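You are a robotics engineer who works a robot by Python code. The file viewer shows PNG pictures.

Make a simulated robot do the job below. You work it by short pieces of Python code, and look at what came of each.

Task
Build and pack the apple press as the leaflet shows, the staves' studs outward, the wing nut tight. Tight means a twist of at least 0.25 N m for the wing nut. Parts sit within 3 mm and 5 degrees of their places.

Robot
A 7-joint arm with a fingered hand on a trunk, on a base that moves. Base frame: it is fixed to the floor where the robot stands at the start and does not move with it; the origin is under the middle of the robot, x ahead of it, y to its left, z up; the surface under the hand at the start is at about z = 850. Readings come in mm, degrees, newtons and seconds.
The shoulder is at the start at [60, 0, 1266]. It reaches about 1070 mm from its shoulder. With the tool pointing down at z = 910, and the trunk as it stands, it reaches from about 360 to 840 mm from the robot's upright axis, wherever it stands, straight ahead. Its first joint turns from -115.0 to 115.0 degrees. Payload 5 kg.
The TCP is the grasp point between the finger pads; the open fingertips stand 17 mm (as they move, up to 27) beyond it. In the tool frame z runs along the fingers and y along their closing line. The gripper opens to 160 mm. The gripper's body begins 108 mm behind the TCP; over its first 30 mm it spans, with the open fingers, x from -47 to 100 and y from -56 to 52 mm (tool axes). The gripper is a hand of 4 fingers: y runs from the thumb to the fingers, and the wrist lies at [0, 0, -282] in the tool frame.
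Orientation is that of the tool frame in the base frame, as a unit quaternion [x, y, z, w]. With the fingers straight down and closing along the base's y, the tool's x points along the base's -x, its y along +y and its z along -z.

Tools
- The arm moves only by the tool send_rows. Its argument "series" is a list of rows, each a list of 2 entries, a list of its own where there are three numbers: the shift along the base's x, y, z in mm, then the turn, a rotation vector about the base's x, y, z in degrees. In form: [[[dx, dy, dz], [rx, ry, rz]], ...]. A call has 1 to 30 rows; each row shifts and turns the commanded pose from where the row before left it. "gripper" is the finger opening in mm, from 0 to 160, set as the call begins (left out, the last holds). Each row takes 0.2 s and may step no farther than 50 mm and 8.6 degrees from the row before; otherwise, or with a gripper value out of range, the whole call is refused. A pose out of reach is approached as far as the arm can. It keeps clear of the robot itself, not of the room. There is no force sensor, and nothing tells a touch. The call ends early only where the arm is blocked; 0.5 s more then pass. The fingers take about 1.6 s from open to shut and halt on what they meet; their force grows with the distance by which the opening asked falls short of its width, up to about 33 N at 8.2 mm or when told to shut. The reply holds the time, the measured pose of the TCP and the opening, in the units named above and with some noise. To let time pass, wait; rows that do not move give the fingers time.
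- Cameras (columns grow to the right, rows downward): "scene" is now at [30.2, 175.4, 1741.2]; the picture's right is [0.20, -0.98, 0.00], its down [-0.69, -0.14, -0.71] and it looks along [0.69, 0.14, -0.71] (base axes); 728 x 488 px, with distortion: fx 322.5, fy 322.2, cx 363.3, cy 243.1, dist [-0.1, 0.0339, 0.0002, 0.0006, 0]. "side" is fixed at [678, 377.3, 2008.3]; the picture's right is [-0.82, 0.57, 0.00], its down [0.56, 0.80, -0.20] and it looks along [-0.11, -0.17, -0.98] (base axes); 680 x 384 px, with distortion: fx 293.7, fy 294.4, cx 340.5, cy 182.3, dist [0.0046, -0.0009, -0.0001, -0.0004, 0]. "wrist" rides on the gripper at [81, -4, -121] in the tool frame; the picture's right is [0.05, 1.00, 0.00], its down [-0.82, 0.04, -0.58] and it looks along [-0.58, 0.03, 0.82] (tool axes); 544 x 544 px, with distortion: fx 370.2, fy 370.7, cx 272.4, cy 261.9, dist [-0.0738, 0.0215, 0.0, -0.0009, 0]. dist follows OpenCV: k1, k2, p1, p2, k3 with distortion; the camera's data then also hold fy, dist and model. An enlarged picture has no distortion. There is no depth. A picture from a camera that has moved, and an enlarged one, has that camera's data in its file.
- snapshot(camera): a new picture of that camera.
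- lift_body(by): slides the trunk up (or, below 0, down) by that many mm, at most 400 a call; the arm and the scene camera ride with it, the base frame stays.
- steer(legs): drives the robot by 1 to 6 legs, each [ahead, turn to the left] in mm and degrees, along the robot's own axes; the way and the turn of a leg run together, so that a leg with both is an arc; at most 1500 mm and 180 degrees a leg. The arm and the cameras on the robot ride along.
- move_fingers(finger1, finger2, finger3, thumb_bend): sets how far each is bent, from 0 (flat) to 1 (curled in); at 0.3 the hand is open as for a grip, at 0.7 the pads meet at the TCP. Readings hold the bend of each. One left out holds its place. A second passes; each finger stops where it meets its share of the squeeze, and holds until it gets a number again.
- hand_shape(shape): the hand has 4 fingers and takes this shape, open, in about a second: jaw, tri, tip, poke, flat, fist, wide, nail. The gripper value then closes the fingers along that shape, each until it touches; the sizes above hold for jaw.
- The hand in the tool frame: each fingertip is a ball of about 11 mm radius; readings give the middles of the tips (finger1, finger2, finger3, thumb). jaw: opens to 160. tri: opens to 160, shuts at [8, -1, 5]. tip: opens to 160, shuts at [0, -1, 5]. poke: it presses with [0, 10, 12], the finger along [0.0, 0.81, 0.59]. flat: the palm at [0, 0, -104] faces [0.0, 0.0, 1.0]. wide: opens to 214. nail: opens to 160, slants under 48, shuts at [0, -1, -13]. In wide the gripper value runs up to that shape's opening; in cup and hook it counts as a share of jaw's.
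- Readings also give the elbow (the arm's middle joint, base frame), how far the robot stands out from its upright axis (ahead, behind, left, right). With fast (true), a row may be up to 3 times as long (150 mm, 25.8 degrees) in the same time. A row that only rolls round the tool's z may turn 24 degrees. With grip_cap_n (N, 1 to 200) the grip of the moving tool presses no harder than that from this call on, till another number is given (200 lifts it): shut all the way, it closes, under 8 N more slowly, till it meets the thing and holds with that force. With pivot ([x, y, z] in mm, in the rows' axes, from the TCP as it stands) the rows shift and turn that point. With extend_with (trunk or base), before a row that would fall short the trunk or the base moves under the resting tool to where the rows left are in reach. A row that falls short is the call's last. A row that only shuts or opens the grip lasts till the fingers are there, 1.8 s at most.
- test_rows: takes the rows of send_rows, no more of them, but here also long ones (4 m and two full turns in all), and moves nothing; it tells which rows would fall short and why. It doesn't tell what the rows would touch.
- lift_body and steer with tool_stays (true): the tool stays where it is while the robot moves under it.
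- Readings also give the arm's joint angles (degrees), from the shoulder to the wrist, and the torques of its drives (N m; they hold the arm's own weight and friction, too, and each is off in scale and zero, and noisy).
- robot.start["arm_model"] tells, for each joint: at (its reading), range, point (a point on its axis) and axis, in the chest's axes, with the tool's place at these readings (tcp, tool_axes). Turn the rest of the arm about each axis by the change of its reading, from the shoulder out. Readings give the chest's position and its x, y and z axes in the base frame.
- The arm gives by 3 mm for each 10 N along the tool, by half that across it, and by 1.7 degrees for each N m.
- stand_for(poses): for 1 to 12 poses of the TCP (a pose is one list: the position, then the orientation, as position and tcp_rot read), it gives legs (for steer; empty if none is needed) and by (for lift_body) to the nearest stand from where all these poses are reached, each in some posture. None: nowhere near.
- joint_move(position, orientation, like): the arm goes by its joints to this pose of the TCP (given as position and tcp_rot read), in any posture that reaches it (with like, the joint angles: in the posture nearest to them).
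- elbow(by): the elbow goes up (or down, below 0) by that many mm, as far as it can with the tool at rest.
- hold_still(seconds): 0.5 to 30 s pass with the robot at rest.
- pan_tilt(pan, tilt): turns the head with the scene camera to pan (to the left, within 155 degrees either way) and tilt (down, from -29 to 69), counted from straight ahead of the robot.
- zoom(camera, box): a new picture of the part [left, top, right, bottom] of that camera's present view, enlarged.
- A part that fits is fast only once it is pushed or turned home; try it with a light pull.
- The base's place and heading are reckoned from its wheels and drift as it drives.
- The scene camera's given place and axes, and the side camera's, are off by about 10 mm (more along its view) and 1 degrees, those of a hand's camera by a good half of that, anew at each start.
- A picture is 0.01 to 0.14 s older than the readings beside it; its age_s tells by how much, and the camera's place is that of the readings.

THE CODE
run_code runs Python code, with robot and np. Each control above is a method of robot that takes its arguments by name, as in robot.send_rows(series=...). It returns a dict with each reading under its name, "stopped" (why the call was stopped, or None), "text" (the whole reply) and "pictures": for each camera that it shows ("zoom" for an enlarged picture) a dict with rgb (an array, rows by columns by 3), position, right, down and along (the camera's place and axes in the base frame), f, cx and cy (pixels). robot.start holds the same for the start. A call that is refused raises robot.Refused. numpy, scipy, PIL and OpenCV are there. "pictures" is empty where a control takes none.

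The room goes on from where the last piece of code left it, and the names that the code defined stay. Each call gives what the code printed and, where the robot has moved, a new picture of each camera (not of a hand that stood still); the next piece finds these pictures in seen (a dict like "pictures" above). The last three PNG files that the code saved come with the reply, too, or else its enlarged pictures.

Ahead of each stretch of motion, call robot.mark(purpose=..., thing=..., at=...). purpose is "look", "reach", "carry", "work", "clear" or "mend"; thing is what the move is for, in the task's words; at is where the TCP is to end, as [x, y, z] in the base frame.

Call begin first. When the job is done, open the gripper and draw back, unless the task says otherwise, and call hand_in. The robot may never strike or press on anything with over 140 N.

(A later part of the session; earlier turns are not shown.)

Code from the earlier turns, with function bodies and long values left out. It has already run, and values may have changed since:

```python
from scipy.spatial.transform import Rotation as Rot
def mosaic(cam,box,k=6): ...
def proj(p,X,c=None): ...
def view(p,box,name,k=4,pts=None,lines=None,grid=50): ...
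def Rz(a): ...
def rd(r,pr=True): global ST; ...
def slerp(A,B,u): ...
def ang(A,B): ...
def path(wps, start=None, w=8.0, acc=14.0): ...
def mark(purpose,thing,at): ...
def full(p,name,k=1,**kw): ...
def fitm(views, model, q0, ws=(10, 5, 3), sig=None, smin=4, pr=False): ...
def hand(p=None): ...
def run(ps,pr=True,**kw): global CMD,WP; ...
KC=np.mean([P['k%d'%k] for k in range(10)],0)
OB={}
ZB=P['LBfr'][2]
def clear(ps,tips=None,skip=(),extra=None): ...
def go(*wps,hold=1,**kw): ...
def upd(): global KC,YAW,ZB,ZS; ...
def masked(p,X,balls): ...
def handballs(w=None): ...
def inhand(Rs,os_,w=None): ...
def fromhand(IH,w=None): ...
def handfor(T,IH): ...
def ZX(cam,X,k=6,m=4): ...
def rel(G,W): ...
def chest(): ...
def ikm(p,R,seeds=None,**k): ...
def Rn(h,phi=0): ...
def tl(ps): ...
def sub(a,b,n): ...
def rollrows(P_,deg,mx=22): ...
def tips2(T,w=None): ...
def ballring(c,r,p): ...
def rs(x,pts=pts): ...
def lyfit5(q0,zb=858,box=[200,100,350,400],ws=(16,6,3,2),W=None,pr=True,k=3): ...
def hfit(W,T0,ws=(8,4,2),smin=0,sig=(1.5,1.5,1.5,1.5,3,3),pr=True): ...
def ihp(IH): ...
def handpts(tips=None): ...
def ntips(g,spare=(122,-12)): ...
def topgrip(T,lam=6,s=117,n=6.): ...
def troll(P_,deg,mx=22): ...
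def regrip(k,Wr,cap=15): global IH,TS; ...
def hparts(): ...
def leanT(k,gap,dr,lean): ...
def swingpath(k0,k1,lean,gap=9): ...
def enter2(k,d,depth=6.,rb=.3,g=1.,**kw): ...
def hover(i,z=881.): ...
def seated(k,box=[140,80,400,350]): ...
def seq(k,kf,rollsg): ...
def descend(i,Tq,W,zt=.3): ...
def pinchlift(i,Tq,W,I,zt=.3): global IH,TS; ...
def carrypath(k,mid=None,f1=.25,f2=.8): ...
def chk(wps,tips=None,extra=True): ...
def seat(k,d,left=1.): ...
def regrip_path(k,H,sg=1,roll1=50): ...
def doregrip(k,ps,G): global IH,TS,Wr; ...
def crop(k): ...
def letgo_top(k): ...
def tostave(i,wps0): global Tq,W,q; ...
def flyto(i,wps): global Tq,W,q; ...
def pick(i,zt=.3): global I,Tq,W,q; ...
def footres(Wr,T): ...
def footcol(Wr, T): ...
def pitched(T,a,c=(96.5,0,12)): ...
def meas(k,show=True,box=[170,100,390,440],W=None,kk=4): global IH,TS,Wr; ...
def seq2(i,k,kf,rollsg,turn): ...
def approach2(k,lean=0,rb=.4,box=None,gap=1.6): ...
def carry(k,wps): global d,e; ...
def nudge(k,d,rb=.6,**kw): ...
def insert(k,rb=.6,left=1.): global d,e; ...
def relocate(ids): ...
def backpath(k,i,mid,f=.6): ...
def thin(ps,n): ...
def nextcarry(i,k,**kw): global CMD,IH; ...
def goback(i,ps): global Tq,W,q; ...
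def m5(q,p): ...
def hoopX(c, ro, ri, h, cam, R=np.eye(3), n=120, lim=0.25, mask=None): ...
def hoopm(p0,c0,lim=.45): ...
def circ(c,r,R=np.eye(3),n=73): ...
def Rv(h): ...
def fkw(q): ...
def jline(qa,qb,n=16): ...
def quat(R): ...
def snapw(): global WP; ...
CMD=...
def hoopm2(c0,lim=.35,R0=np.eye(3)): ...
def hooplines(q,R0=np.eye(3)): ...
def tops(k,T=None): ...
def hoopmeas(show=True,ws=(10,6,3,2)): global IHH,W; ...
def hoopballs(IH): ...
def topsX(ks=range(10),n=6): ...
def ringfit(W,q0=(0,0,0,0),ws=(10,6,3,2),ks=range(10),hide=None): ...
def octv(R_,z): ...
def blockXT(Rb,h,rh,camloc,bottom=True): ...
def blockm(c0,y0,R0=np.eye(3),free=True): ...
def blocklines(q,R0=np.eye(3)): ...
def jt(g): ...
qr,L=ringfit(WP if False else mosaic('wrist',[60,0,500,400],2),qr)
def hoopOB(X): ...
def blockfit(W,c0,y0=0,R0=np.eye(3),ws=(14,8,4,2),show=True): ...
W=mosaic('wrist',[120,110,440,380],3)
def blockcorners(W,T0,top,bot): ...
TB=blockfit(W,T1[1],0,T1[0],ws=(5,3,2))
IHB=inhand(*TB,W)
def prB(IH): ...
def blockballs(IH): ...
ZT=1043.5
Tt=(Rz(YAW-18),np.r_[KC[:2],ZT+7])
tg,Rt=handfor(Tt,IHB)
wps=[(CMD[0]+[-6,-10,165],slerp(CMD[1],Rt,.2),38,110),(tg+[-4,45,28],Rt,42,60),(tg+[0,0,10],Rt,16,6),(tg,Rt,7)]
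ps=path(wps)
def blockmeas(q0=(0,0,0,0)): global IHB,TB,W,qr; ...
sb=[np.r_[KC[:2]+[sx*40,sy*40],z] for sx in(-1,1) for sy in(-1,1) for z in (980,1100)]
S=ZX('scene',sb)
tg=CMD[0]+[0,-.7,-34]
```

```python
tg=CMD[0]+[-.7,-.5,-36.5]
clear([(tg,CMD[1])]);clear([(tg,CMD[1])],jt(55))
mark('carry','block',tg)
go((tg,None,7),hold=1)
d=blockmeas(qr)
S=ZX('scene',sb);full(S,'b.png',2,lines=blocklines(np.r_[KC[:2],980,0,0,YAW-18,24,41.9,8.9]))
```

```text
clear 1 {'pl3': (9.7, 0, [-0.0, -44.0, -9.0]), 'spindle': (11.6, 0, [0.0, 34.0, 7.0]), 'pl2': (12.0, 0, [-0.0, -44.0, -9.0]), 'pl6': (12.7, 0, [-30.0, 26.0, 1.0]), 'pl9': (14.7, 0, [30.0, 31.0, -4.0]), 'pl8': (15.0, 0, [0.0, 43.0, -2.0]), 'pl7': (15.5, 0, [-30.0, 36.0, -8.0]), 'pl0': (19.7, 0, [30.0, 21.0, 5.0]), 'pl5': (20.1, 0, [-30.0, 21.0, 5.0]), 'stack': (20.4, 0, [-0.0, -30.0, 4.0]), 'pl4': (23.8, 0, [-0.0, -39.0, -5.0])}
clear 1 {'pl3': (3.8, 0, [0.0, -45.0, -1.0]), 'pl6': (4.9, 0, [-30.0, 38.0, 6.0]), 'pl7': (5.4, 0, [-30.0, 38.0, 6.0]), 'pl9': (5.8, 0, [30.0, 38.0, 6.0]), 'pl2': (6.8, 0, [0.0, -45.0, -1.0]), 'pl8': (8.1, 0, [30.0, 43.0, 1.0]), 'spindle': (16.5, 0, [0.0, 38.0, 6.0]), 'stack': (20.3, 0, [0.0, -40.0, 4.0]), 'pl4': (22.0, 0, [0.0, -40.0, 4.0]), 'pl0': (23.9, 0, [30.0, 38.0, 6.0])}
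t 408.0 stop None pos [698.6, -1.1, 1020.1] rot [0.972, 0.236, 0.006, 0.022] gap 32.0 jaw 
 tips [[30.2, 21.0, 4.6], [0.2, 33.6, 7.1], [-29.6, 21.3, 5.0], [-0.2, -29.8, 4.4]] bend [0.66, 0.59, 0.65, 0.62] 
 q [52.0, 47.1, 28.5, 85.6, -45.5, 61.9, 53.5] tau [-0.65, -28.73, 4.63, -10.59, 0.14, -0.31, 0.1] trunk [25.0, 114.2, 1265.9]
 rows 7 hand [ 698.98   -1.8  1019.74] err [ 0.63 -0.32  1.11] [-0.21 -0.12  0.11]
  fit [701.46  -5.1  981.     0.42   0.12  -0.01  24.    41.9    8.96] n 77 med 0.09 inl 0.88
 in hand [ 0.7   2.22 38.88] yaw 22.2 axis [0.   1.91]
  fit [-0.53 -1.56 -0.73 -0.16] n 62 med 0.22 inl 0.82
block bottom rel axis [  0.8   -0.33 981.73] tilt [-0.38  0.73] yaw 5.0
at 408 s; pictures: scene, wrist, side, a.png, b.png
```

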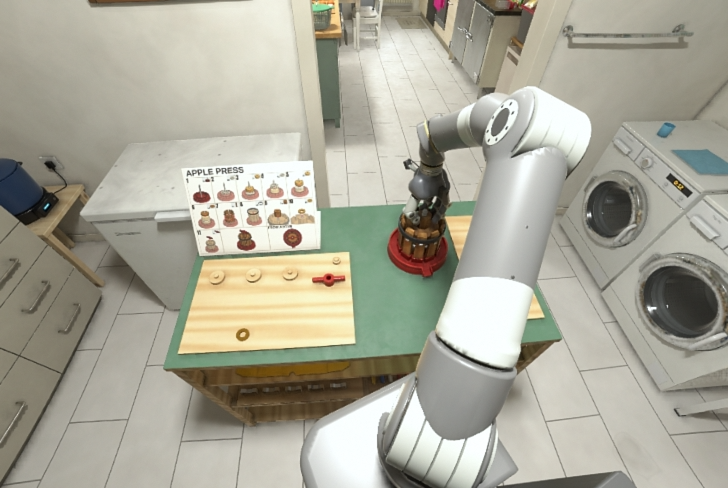

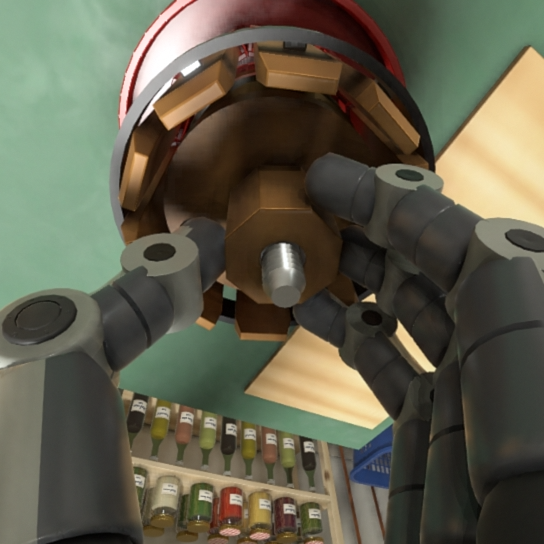

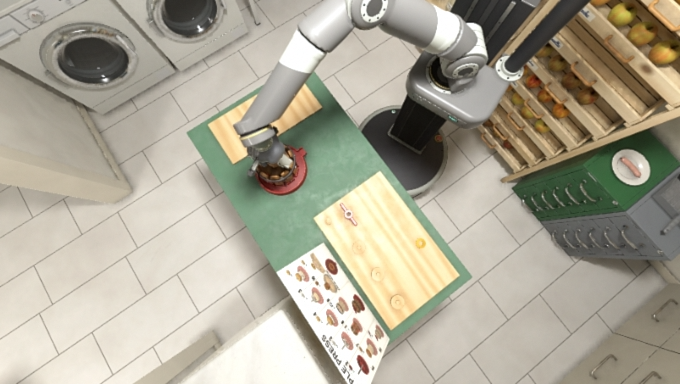

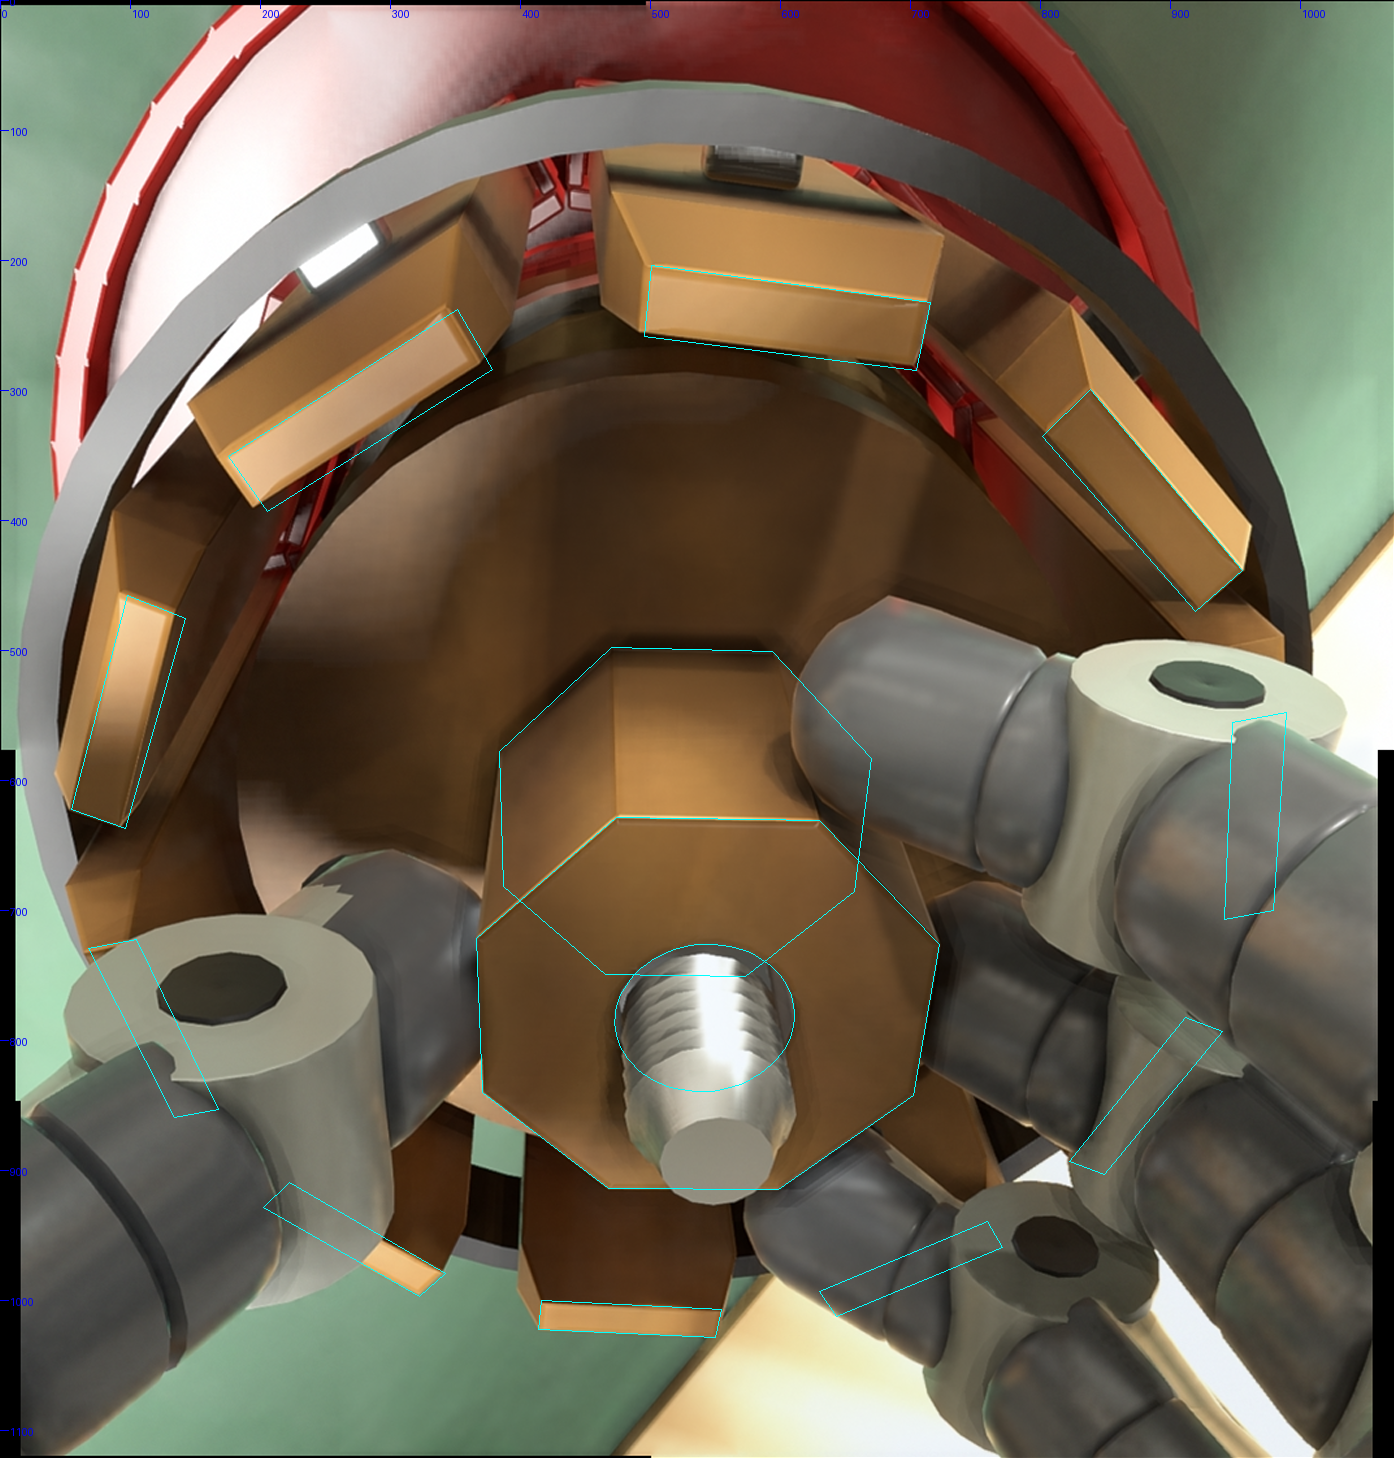

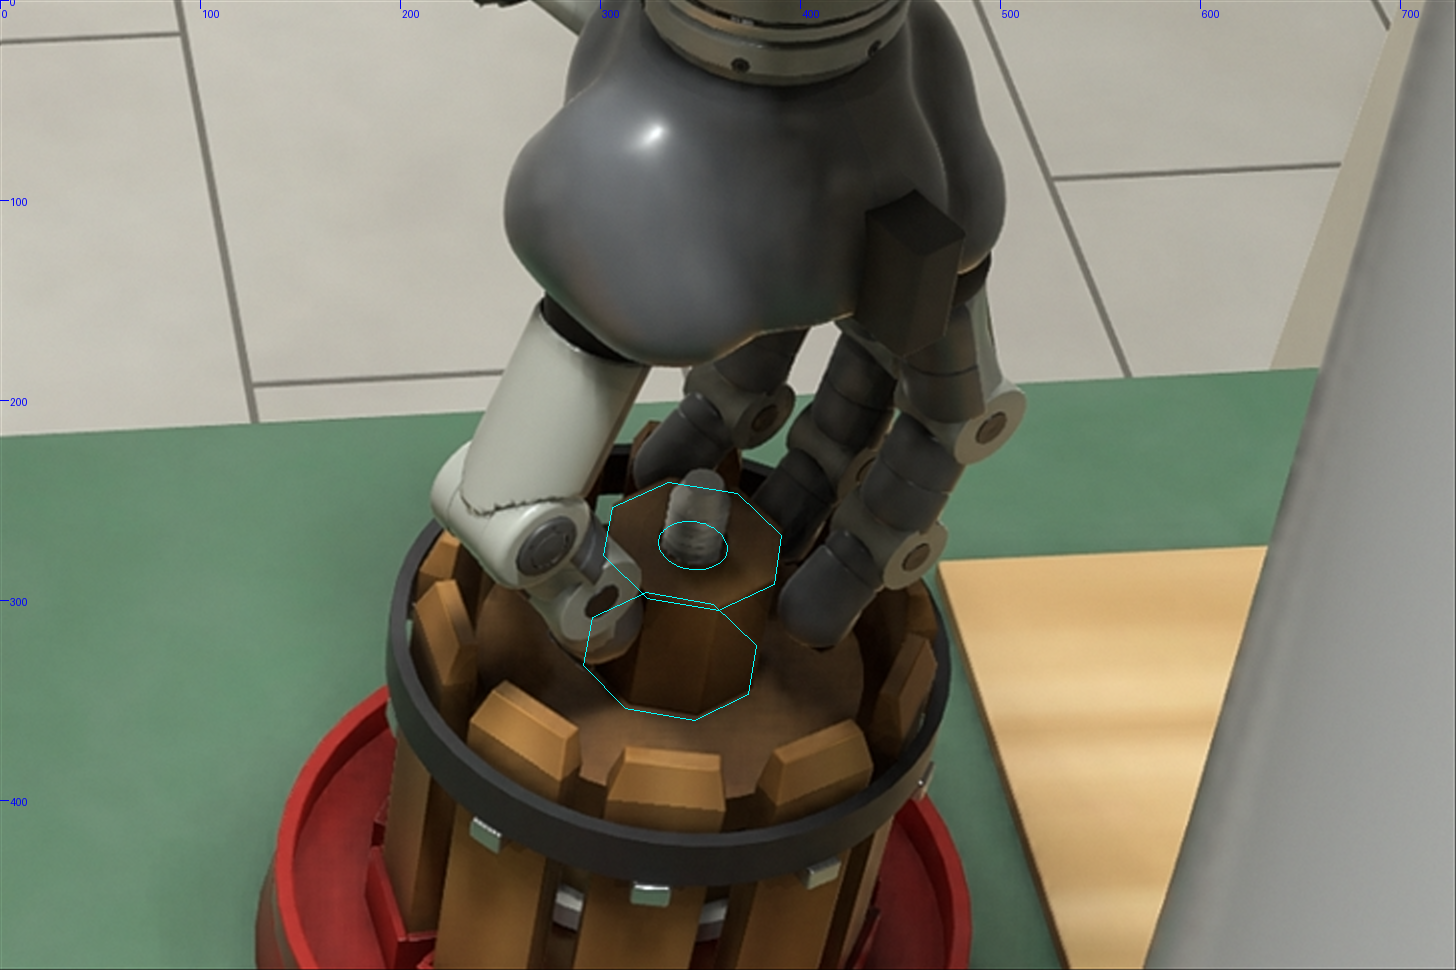

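```python
wb=[[395,525,858],[445,575,865],[395,575,858],[445,525,858]]
SW=ZX('scene',wb);DW=ZX('side',wb)
def washm(c0,R0=np.eye(3),lim=.3,hide=None):
    out={}
    a=np.linspace(0,2*np.pi,60,endpoint=False);u=np.c_[np.cos(a),np.sin(a),0*a];t=np.c_[-np.sin(a),np.cos(a),0*a]
    def pts(ro,ri,h,N):
        H=np.array([0,0,h]);return np.r_[u*ro+H,u*ri+H,u[N]*ro],np.r_[t,t,t[N]]
    def m(q,p): # x,y,z,tx,ty,ro,ri,h
        if id(p) not in out:
            v=(np.array(p['position'])-c0)@R0;w=v-u*19;f=(u*w).sum(1)/np.linalg.norm(w,axis=1);N=f>lim
            X,_=pts(19.3,9,6,N);B=handballs(p) if p['cam']=='wrist' else np.zeros((0,4))
            if len(B): B=B.copy();B[:,3]-=1.
            ok=masked(p,X@R0.T+c0,B if hide is None else np.r_[B,hide]);out[id(p)]=(N,ok)
        N,ok=out[id(p)];X,T=pts(*q[5:8],N);R=Rot.from_rotvec(np.radians([q[3],q[4],0])).as_matrix()@R0;return X[ok]@R.T+q[:3],T[ok]@R.T
    return m
def washlines(q,R0=np.eye(3)):
    R=Rot.from_rotvec(np.radians([q[3],q[4],0])).as_matrix()@R0;h=R@[0,0,q[7]];return [circ(q[:3],q[5],R),circ(q[:3]+h,q[5],R),circ(q[:3]+h,q[6],R)]
c0=np.array([420.2,549.9,ZB])
for i,p in enumerate([SW,DW]):
    q=fitm([p],washm(c0),np.r_[c0,0,0,19.3,9,6],(5,3,2),sig=np.array([5,5,.01,.01,.01,2,2,2 if i==0 else .01]),pr=True)
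    u=proj(p,c0);view(p,[u[0]-80,u[1]-70,u[0]+80,u[1]+70],'ab'[i]+'.png',5,lines=washlines(q))
```

```text
fit [421.6  551.68 857.74   0.    -0.    20.03   7.89   0.36] n 138 med 0.46 inl 0.9
  fit [420.01 550.14 857.74   0.     0.    18.82   8.99   6.  ] n 126 med 0.06 inl 0.99
at 408 s; pictures: a.png, b.png
```

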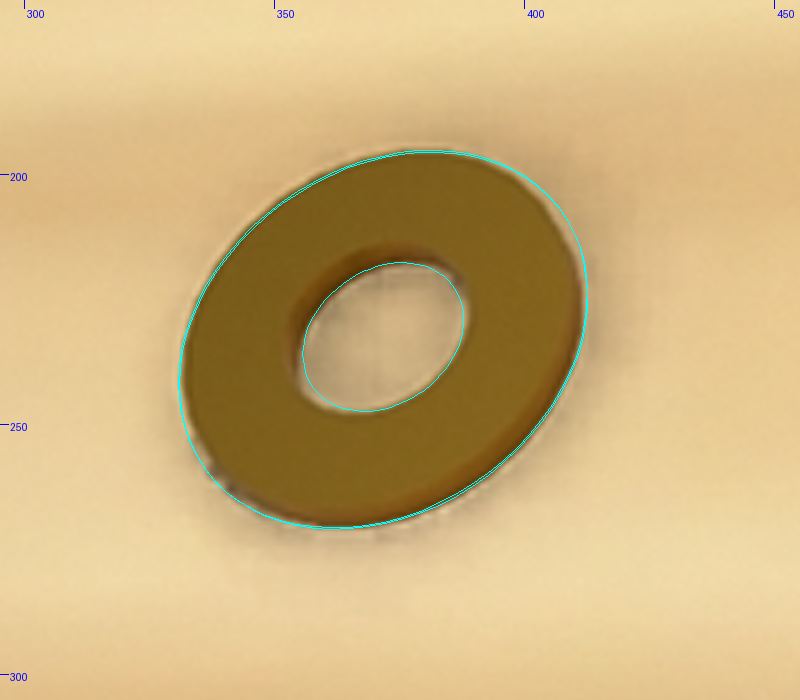

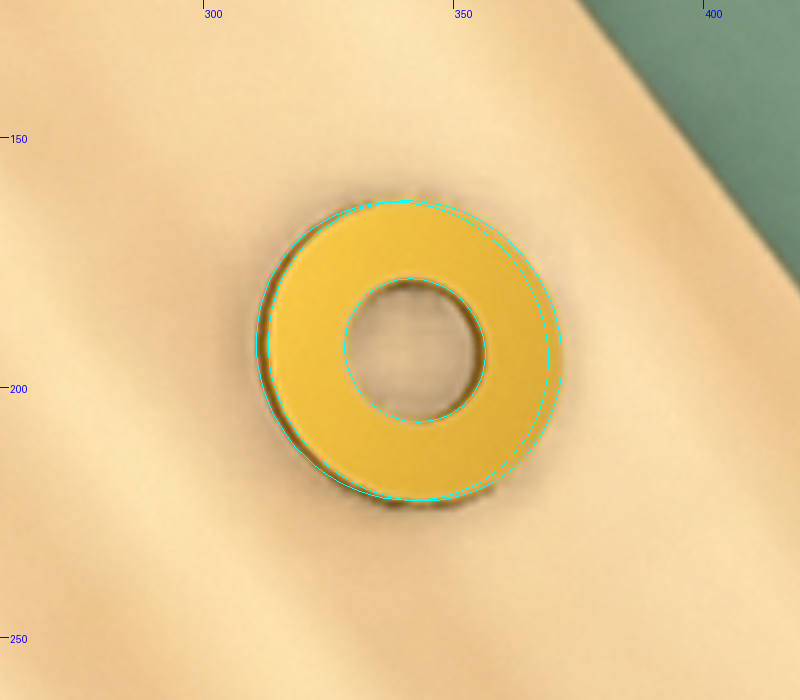

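```python
WC=np.array([420.1,550.1,ZB])
mark('carry','block',CMD[0]-[0.3,0,1.6]);run([(CMD[0]-[0.3,0,1.6],CMD[1])],pr=False)
up=(CMD[0]+[-1,3,72],Rv(32))
mark('clear','block',up[0]);r=run([CMD,CMD,(CMD[0]+[0,0,.5],CMD[1])]+path([(CMD[0]+[0,0,30],None,16,10),(up[0],up[1],25)]),gripper=55.)
W=mosaic('wrist',[110,10,450,370],3)
TB=blockfit(W,np.r_[KC[:2],980]+qr[:3],YAW-18,ws=(14,8,4,2))
```

```text
t 411.3 stop None pos [696.7, 1.9, 1090.7] rot [0.961, 0.277, -0.001, -0.001] gap 54.3 jaw 
 tips [[30.2, 39.0, 5.9], [-0.5, 37.6, 6.3], [-30.7, 38.2, 6.3], [-0.2, -39.6, 4.8]] bend [0.56, 0.56, 0.56, 0.56] 
 q [53.7, 42.6, 30.8, 82.2, -43.3, 72.6, 40.4] tau [-1.48, -27.92, 4.54, -11.77, 0.12, -0.03, 0.03] trunk [25.3, 114.1, 1265.9]
 rows 8 hand [ 696.62    1.9  1091.36] err [-0.43  0.38  2.33] [0.06 0.01 0.32]
  fit [703.19  -3.49 979.68   0.85  -1.95   5.17  24.    41.9    7.16] n 78 med 0.23 inl 0.86
at 411 s; pictures: scene, wrist, side, a.png
```

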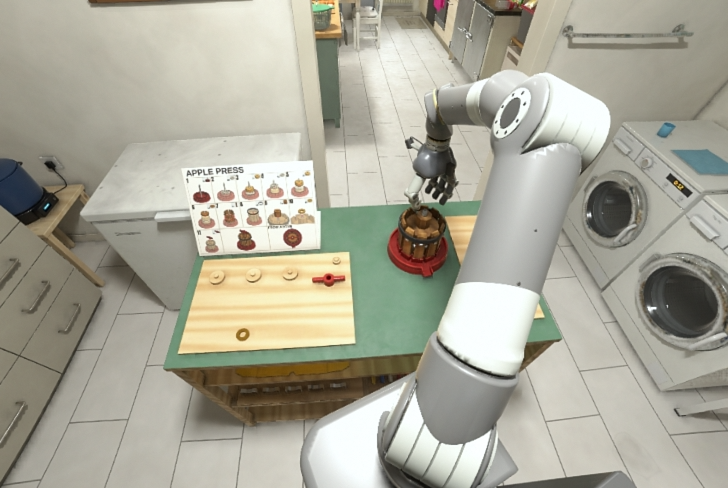

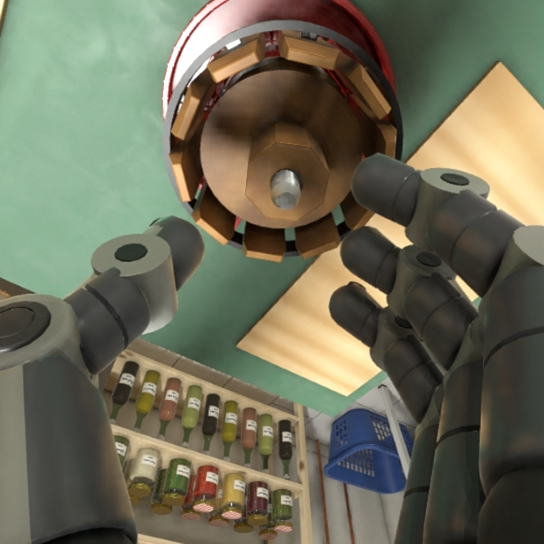

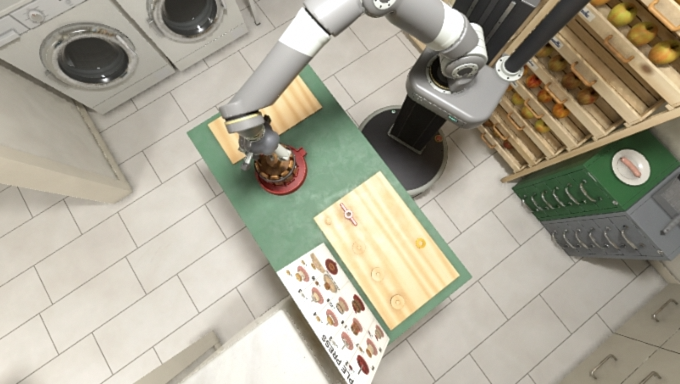

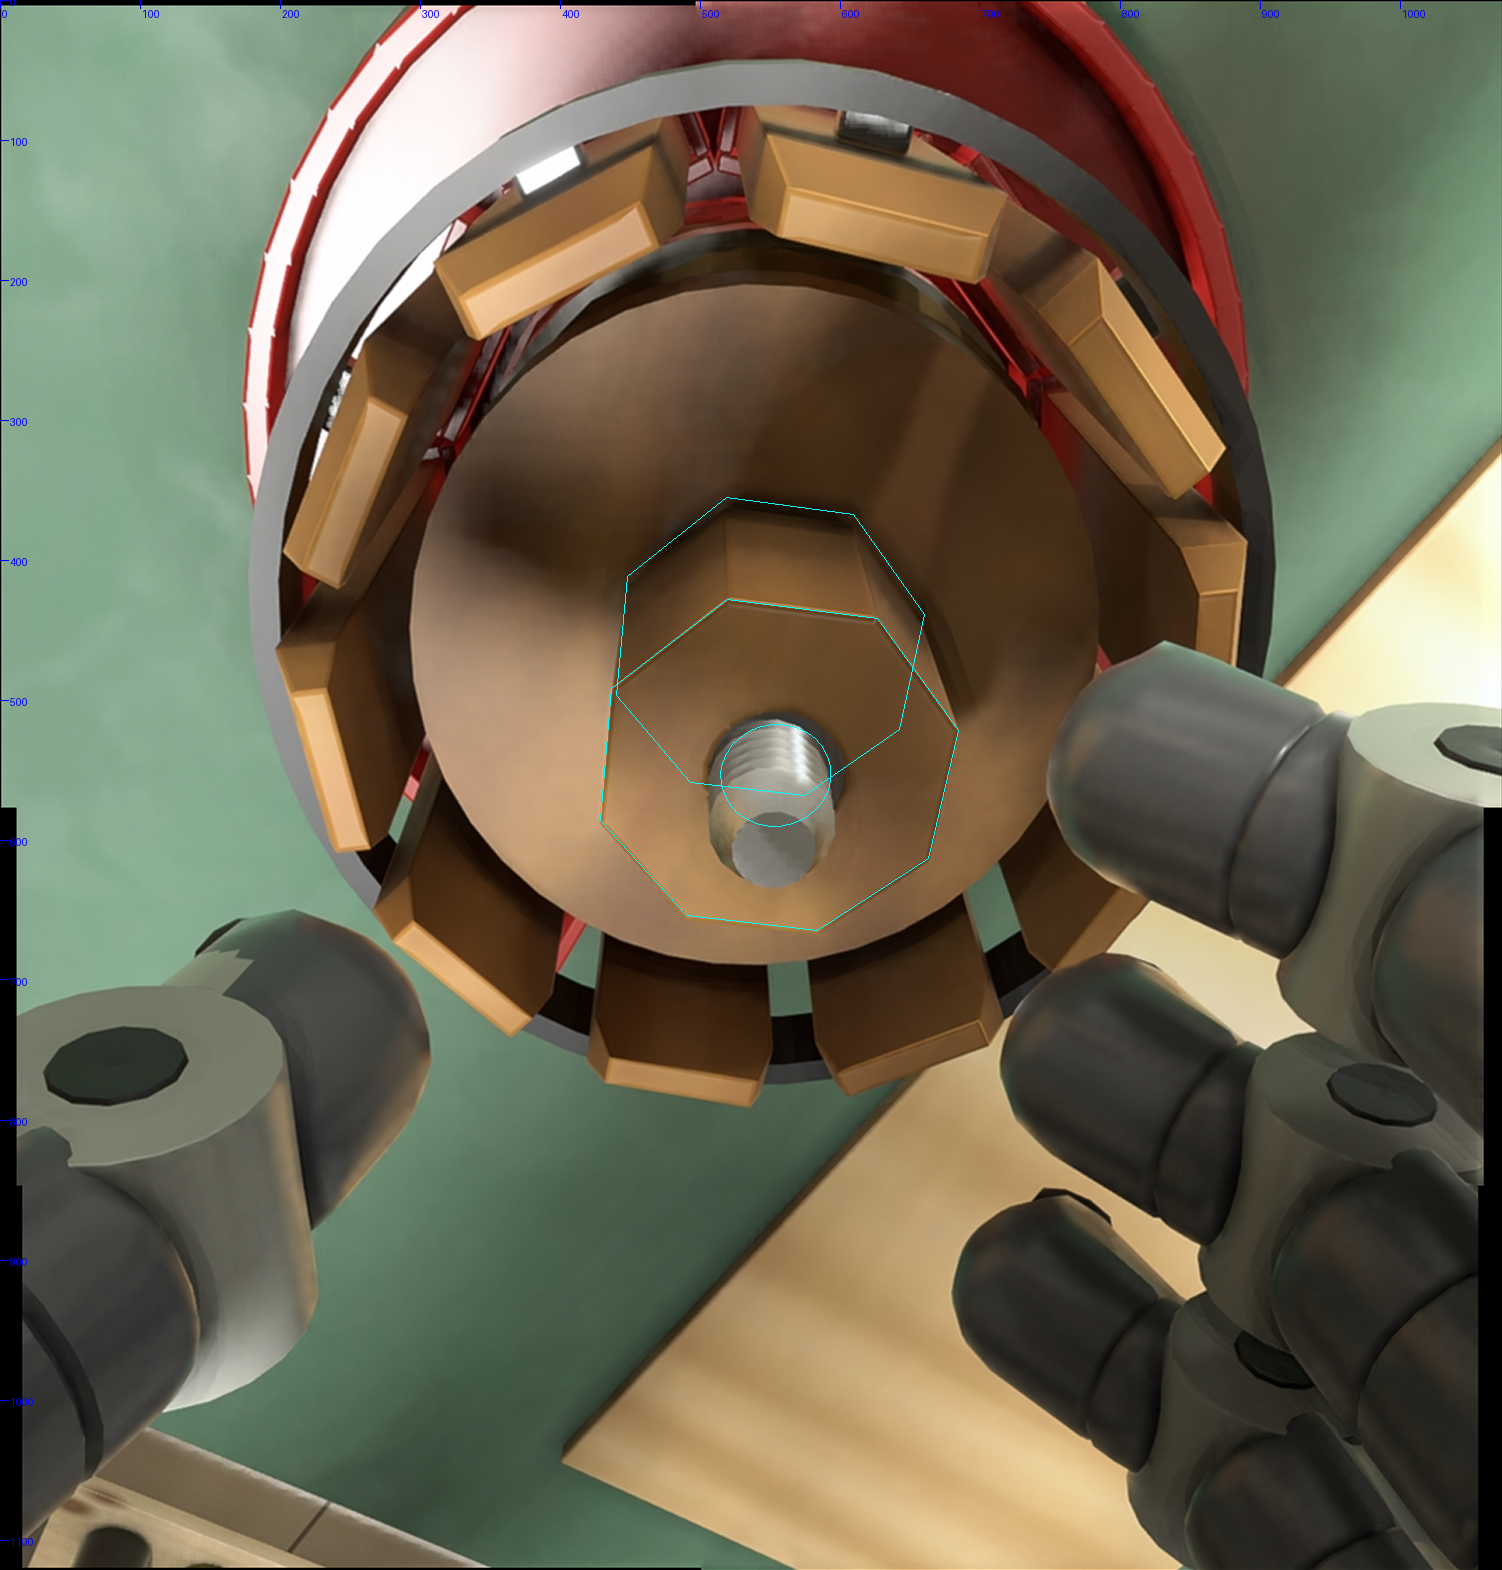

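```python
def blockOB(X):
    r=np.linalg.norm(X[:,:2]-KC[:2],axis=1);d=np.c_[r-24,np.abs(X[:,2]-1001)-21];return np.linalg.norm(np.maximum(d,0),axis=1)+np.minimum(d.max(1),0)
OB['block']=blockOB
Rw=Rv(85);tg=WC+[0,0,13]-Rw@[0,-1.3,0]
wps=[(np.array([610,190,1075.]),slerp(CMD[1],Rw,.35),45,120),(tg+[12,-20,75],Rw,45,45),(tg,Rw,16)]
ps=path(wps);clear(ps[:8],[[30,124,-15],[0,70,10],[-30,124,-15],[0,-70,10]]);clear(ps[-5:],ntips(47));t=tl(ps);print(len(ps),t[:40])
if t.startswith('every'):
    mark('reach','washer',tg-[0,0,13]);rd(robot.hand_shape(shape='nail'),False)
    run(ps+[ps[-1]],gripper=47.)
    W=mosaic('wrist',[170,160,380,340],4)
    q=fitm([W],washm(WC),np.r_[WC,0,0,18.9,9,5],(20,10,5,3),sig=np.array([5,5,1.,.01,.01,.3,.3,2]),pr=True)
    full(W,'a.png',1.6,lines=washlines(q));p,R=hand(W);print((q[:3]-p)@R)
```

```text
clear 8 {'spindle': (22.0, 2, [0.0, 70.0, 10.0])}
clear 5 {'table': (12.9, 4, [0.0, 32.0, -11.0])}
20 every row is in reach
fingertips at the 
t 416.8 stop None pos [421.1, 551.0, 871.7] rot [0.736, 0.677, -0.001, 0.0] gap 47.7 nail 
 tips [[29.9, 124.7, -15.4], [0.2, 34.0, -10.7], [-30.1, 123.3, -13.1], [-0.2, -36.2, -13.3]] bend [0.01, 0.62, 0.02, 0.46] 
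 q [-2.7, 56.7, 33.7, 102.6, -61.2, 43.0, 81.5] tau [-0.42, -27.41, 6.0, -7.03, 0.04, -0.2, 0.06] trunk [25.1, 114.3, 1266.0]
 rows 21 hand [420.88 551.31 870.61] err [-0.52  1.32 -0.13] [0.07 0.15 0.15]
  fit [419.73 549.8  857.74   0.    -0.    18.92   8.94   5.01] n 136 med 0.18 inl 0.97
[-1.61 -0.98 12.87]
at 417 s; pictures: scene, wrist, side, a.png
```

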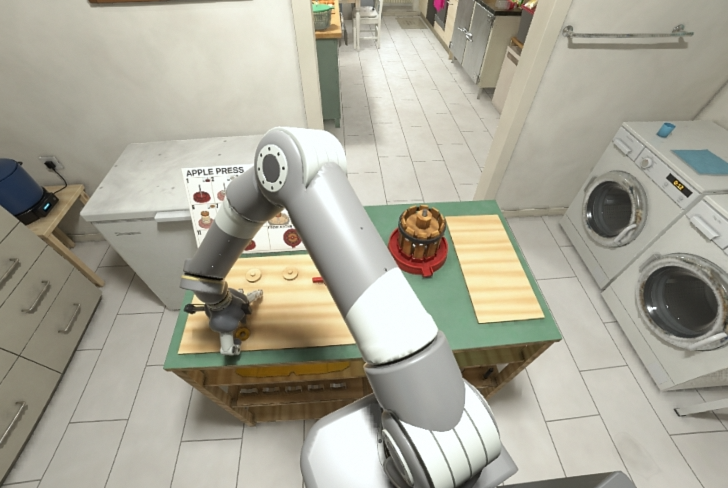

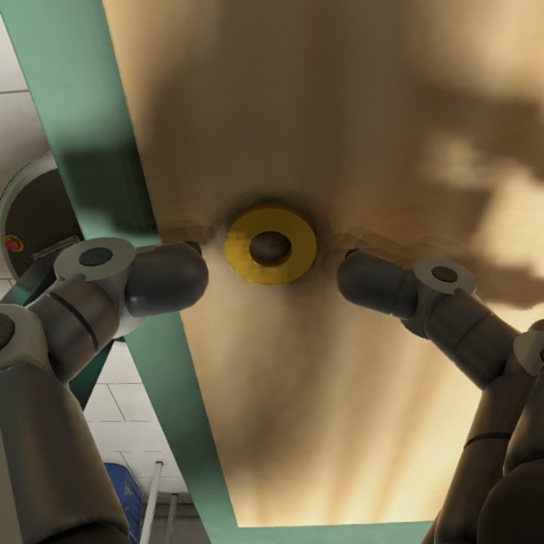

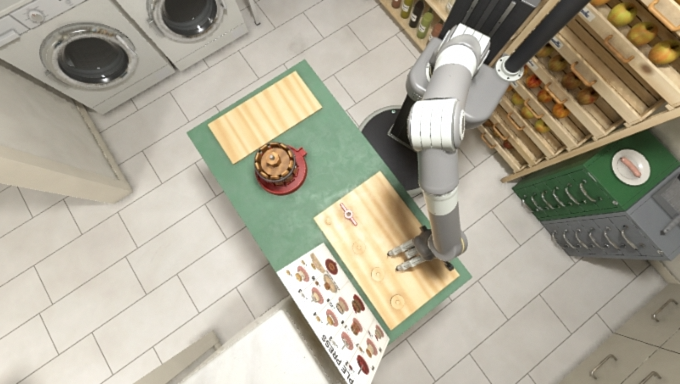

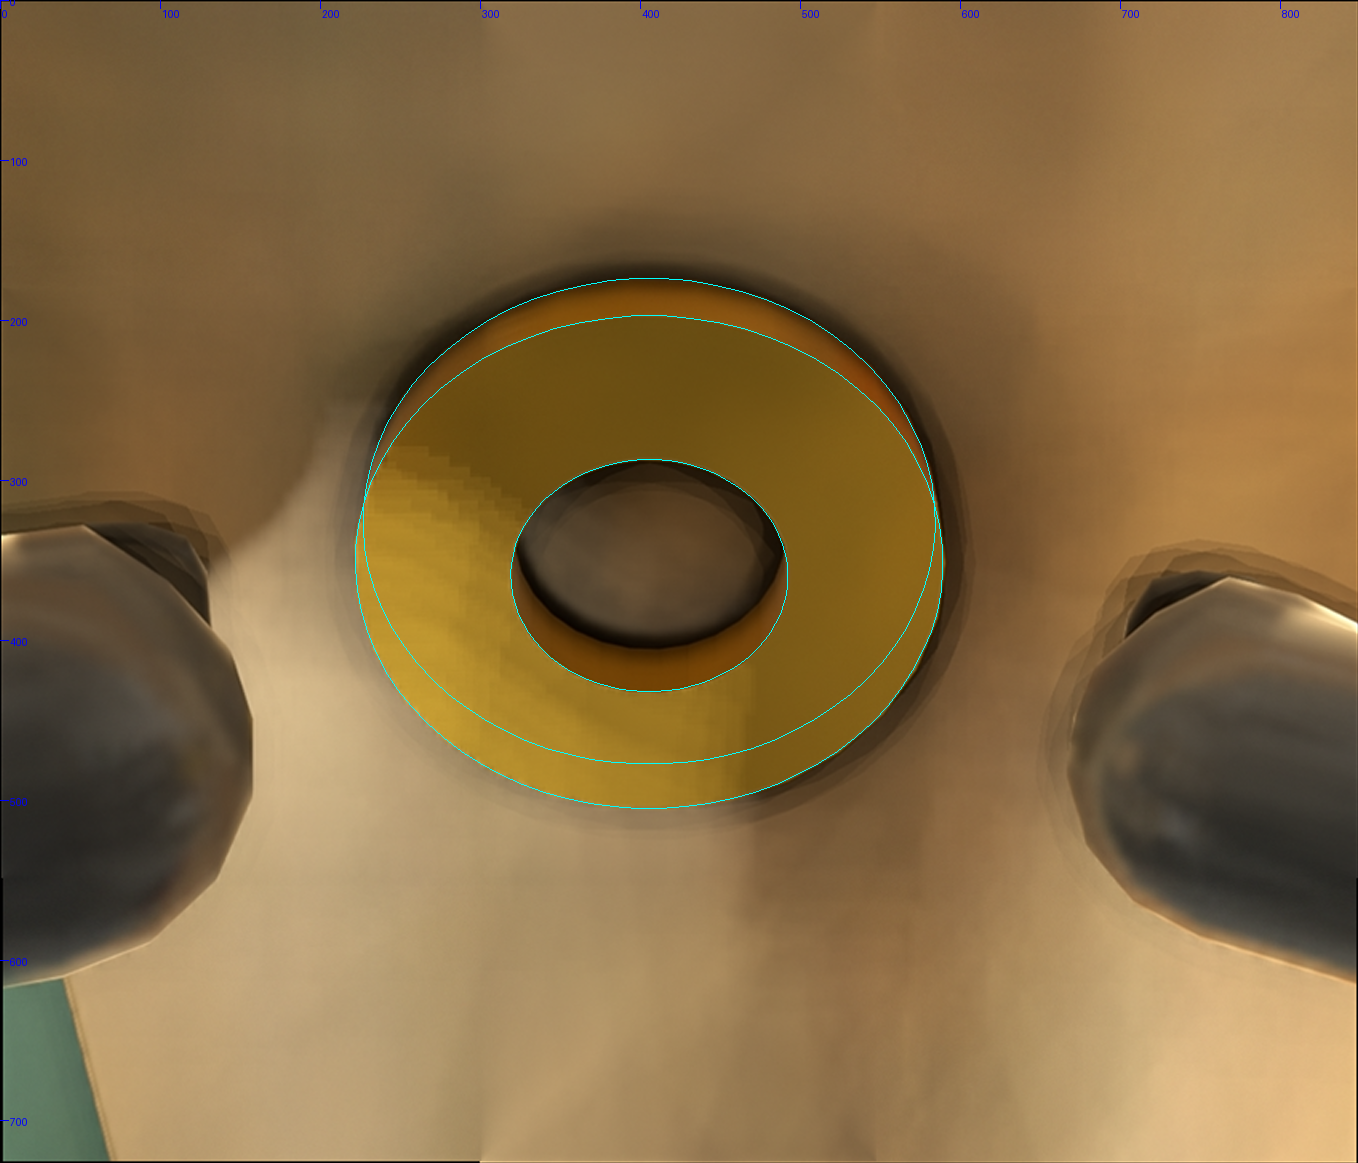

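```python
WRO,WRI,WH=18.95,8.95,5.
def washmeas(c0,R0=np.eye(3),box=[170,160,380,360],ws=(14,8,4,2),sig=(5,5,2.,.01,.01),hide=None,show=True):
    global W
    W=mosaic('wrist',box,4)
    q=fitm([W],washm(c0,R0,hide=hide),np.r_[c0,0,0,WRO,WRI,WH],ws,sig=np.r_[sig,.01,.01,.01],pr=True)
    if show: full(W,'a.png',1.5,lines=washlines(q,R0))
    T=(Rot.from_rotvec(np.radians([q[3],q[4],0])).as_matrix()@R0,q[:3]);IH_=inhand(*T,W);print(' in hand',IH_[1],'axis',np.degrees(IH_[0][:2,2]));return T,IH_
WC=q[:3].copy()
tg=CMD[0]+CMD[1]@[-1.7,0,12.6]
mark('reach','washer',tg);go((tg+[0,0,5],None,6,2),(tg,None,3),hold=1)
TW,IHW=washmeas(WC)
```

```text
t 417.7 stop None pos [420.6, 547.4, 859.6] rot [0.736, 0.677, -0.001, 0.0] gap 47.7 nail 
 tips [[29.9, 124.7, -15.4], [0.2, 34.0, -10.7], [-29.9, 125.1, -15.0], [-0.2, -36.2, -13.3]] bend [0.01, 0.62, 0.02, 0.46] 
 q [-2.5, 58.0, 33.5, 102.5, -62.8, 42.2, 82.9] tau [-0.65, -26.41, 6.28, -6.95, 0.1, -0.27, 0.1] trunk [25.1, 114.6, 1266.3]
 rows 4 hand [420.93 548.33 858.63] err [-0.31  0.04  0.49] [-0.01  0.1   0.26]
  fit [420.45 549.31 856.8    0.    -0.    18.95   8.95   5.  ] n 139 med 0.18 inl 0.96
 in hand [ 0.94 -0.56  1.82] axis [-0.02 -0.1 ]
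at 418 s; pictures: scene, wrist, side, a.png
```

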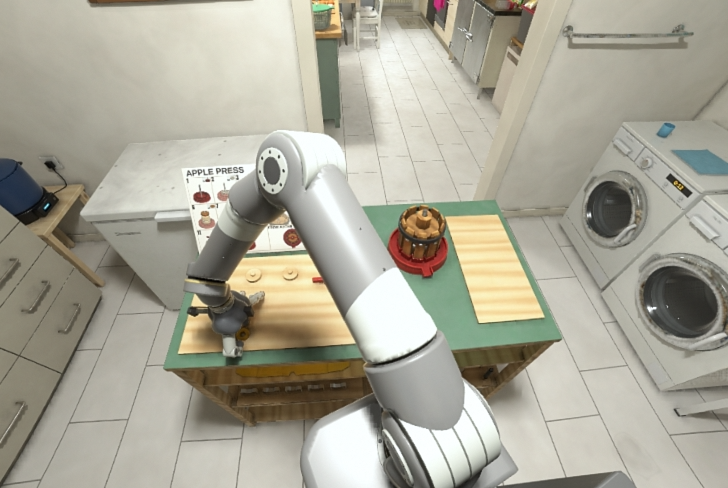

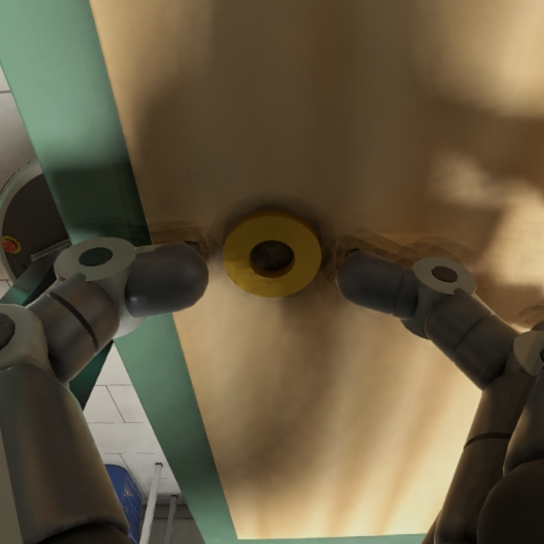

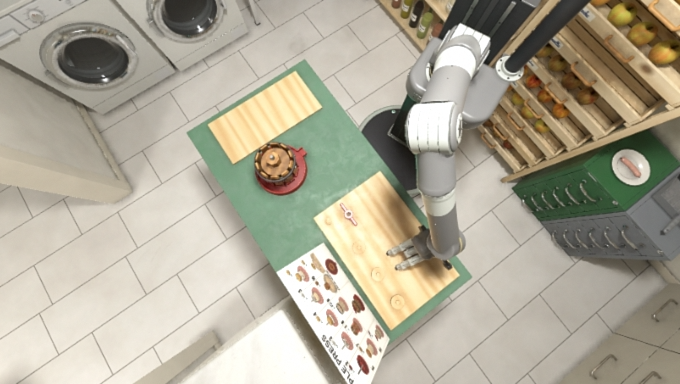

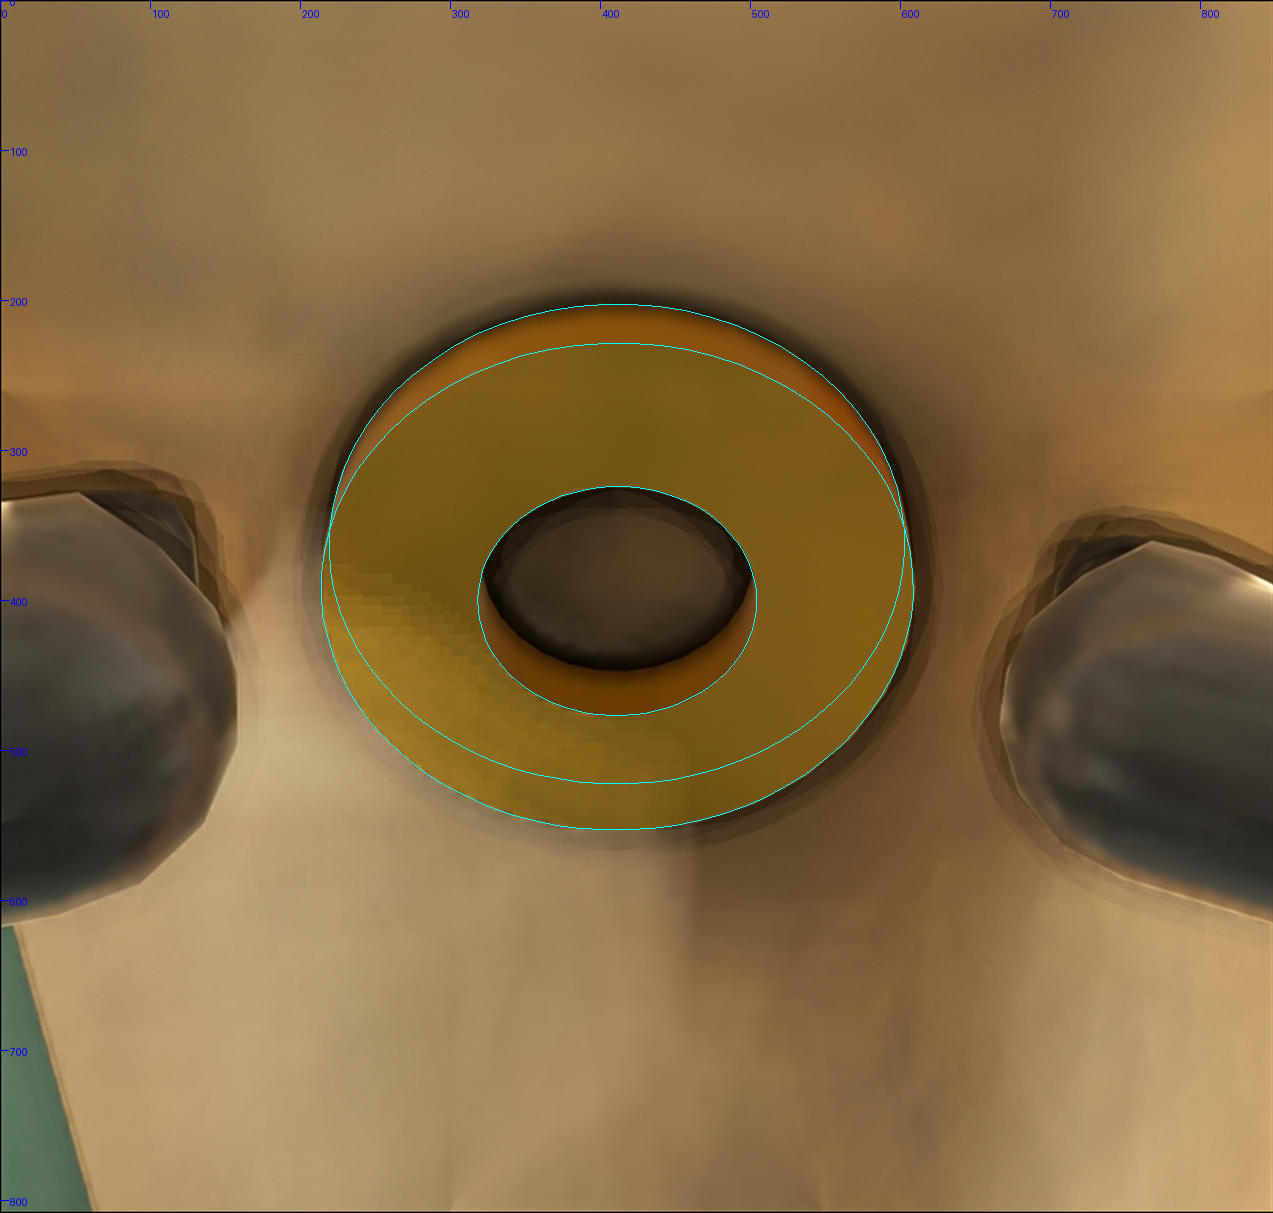

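```python
tg=CMD[0]+CMD[1]@[.3,.3,2.0]
mark('reach','washer',tg);run([(tg,CMD[1])])
TW,IHW=washmeas(WC,show=False)
if IHW[1][2]<.9:
    mark('carry','washer',tg+[0,0,28])
    run([CMD,CMD]+[(tg+[0,0,z],CMD[1]) for z in(4,12,20,28)],gripper=0.,grip_cap_n=6)
    R0,c0=fromhand(IHW);TW,IHW=washmeas(c0,R0,sig=(5,5,3,5,5),ws=(20,10,5,3,2))
```

```text
t 418.3 stop None pos [421.9, 548.6, 857.4] rot [0.736, 0.677, -0.001, 0.0] gap 47.7 nail 
 tips [[29.9, 124.7, -15.4], [0.9, 34.1, -12.7], [-29.9, 125.1, -15.0], [-0.2, -36.2, -13.3]] bend [0.01, 0.62, 0.02, 0.46] 
 q [-2.6, 58.2, 33.4, 102.4, -62.9, 42.0, 83.0] tau [-0.81, -27.18, 6.11, -6.77, 0.15, -0.27, 0.06] trunk [25.0, 114.4, 1266.3]
 rows 1 hand [420.73 547.75 857.32] err [-0.85 -0.81  1.18] [-0.    0.09  0.17]
  fit [419.8  548.99 857.11   0.    -0.    18.95   8.95   5.  ] n 138 med 0.17 inl 0.98
 in hand [ 1.15 -1.03  0.21] axis [-0.01 -0.09]
t 421.0 stop None pos [423.3, 548.8, 885.9] rot [0.736, 0.677, 0.0, -0.001] gap 26.2 nail 
 tips [[30.5, 96.7, 3.8], [-0.3, 21.4, -12.0], [-30.3, 95.9, 4.0], [-0.1, -27.6, -13.4]] bend [0.25, 0.7, 0.25, 0.52] 
 q [-1.4, 55.1, 35.0, 103.4, -61.0, 44.3, 80.4] tau [-0.39, -26.0, 6.41, -7.58, 0.23, -0.07, -0.03] trunk [25.0, 114.4, 1266.2]
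 rows 6 hand [422.77 549.67 886.1 ] err [1.19 1.1  1.96] [0.15 0.04 0.26]
  fit [420.87 549.88 885.01   0.33   2.25  18.95   8.99   5.  ] n 122 med 0.16 inl 0.98
 in hand [ 0.05 -1.91  1.09] axis [-0.15  2.17]
at 421 s; pictures: scene, wrist, side, a.png
```

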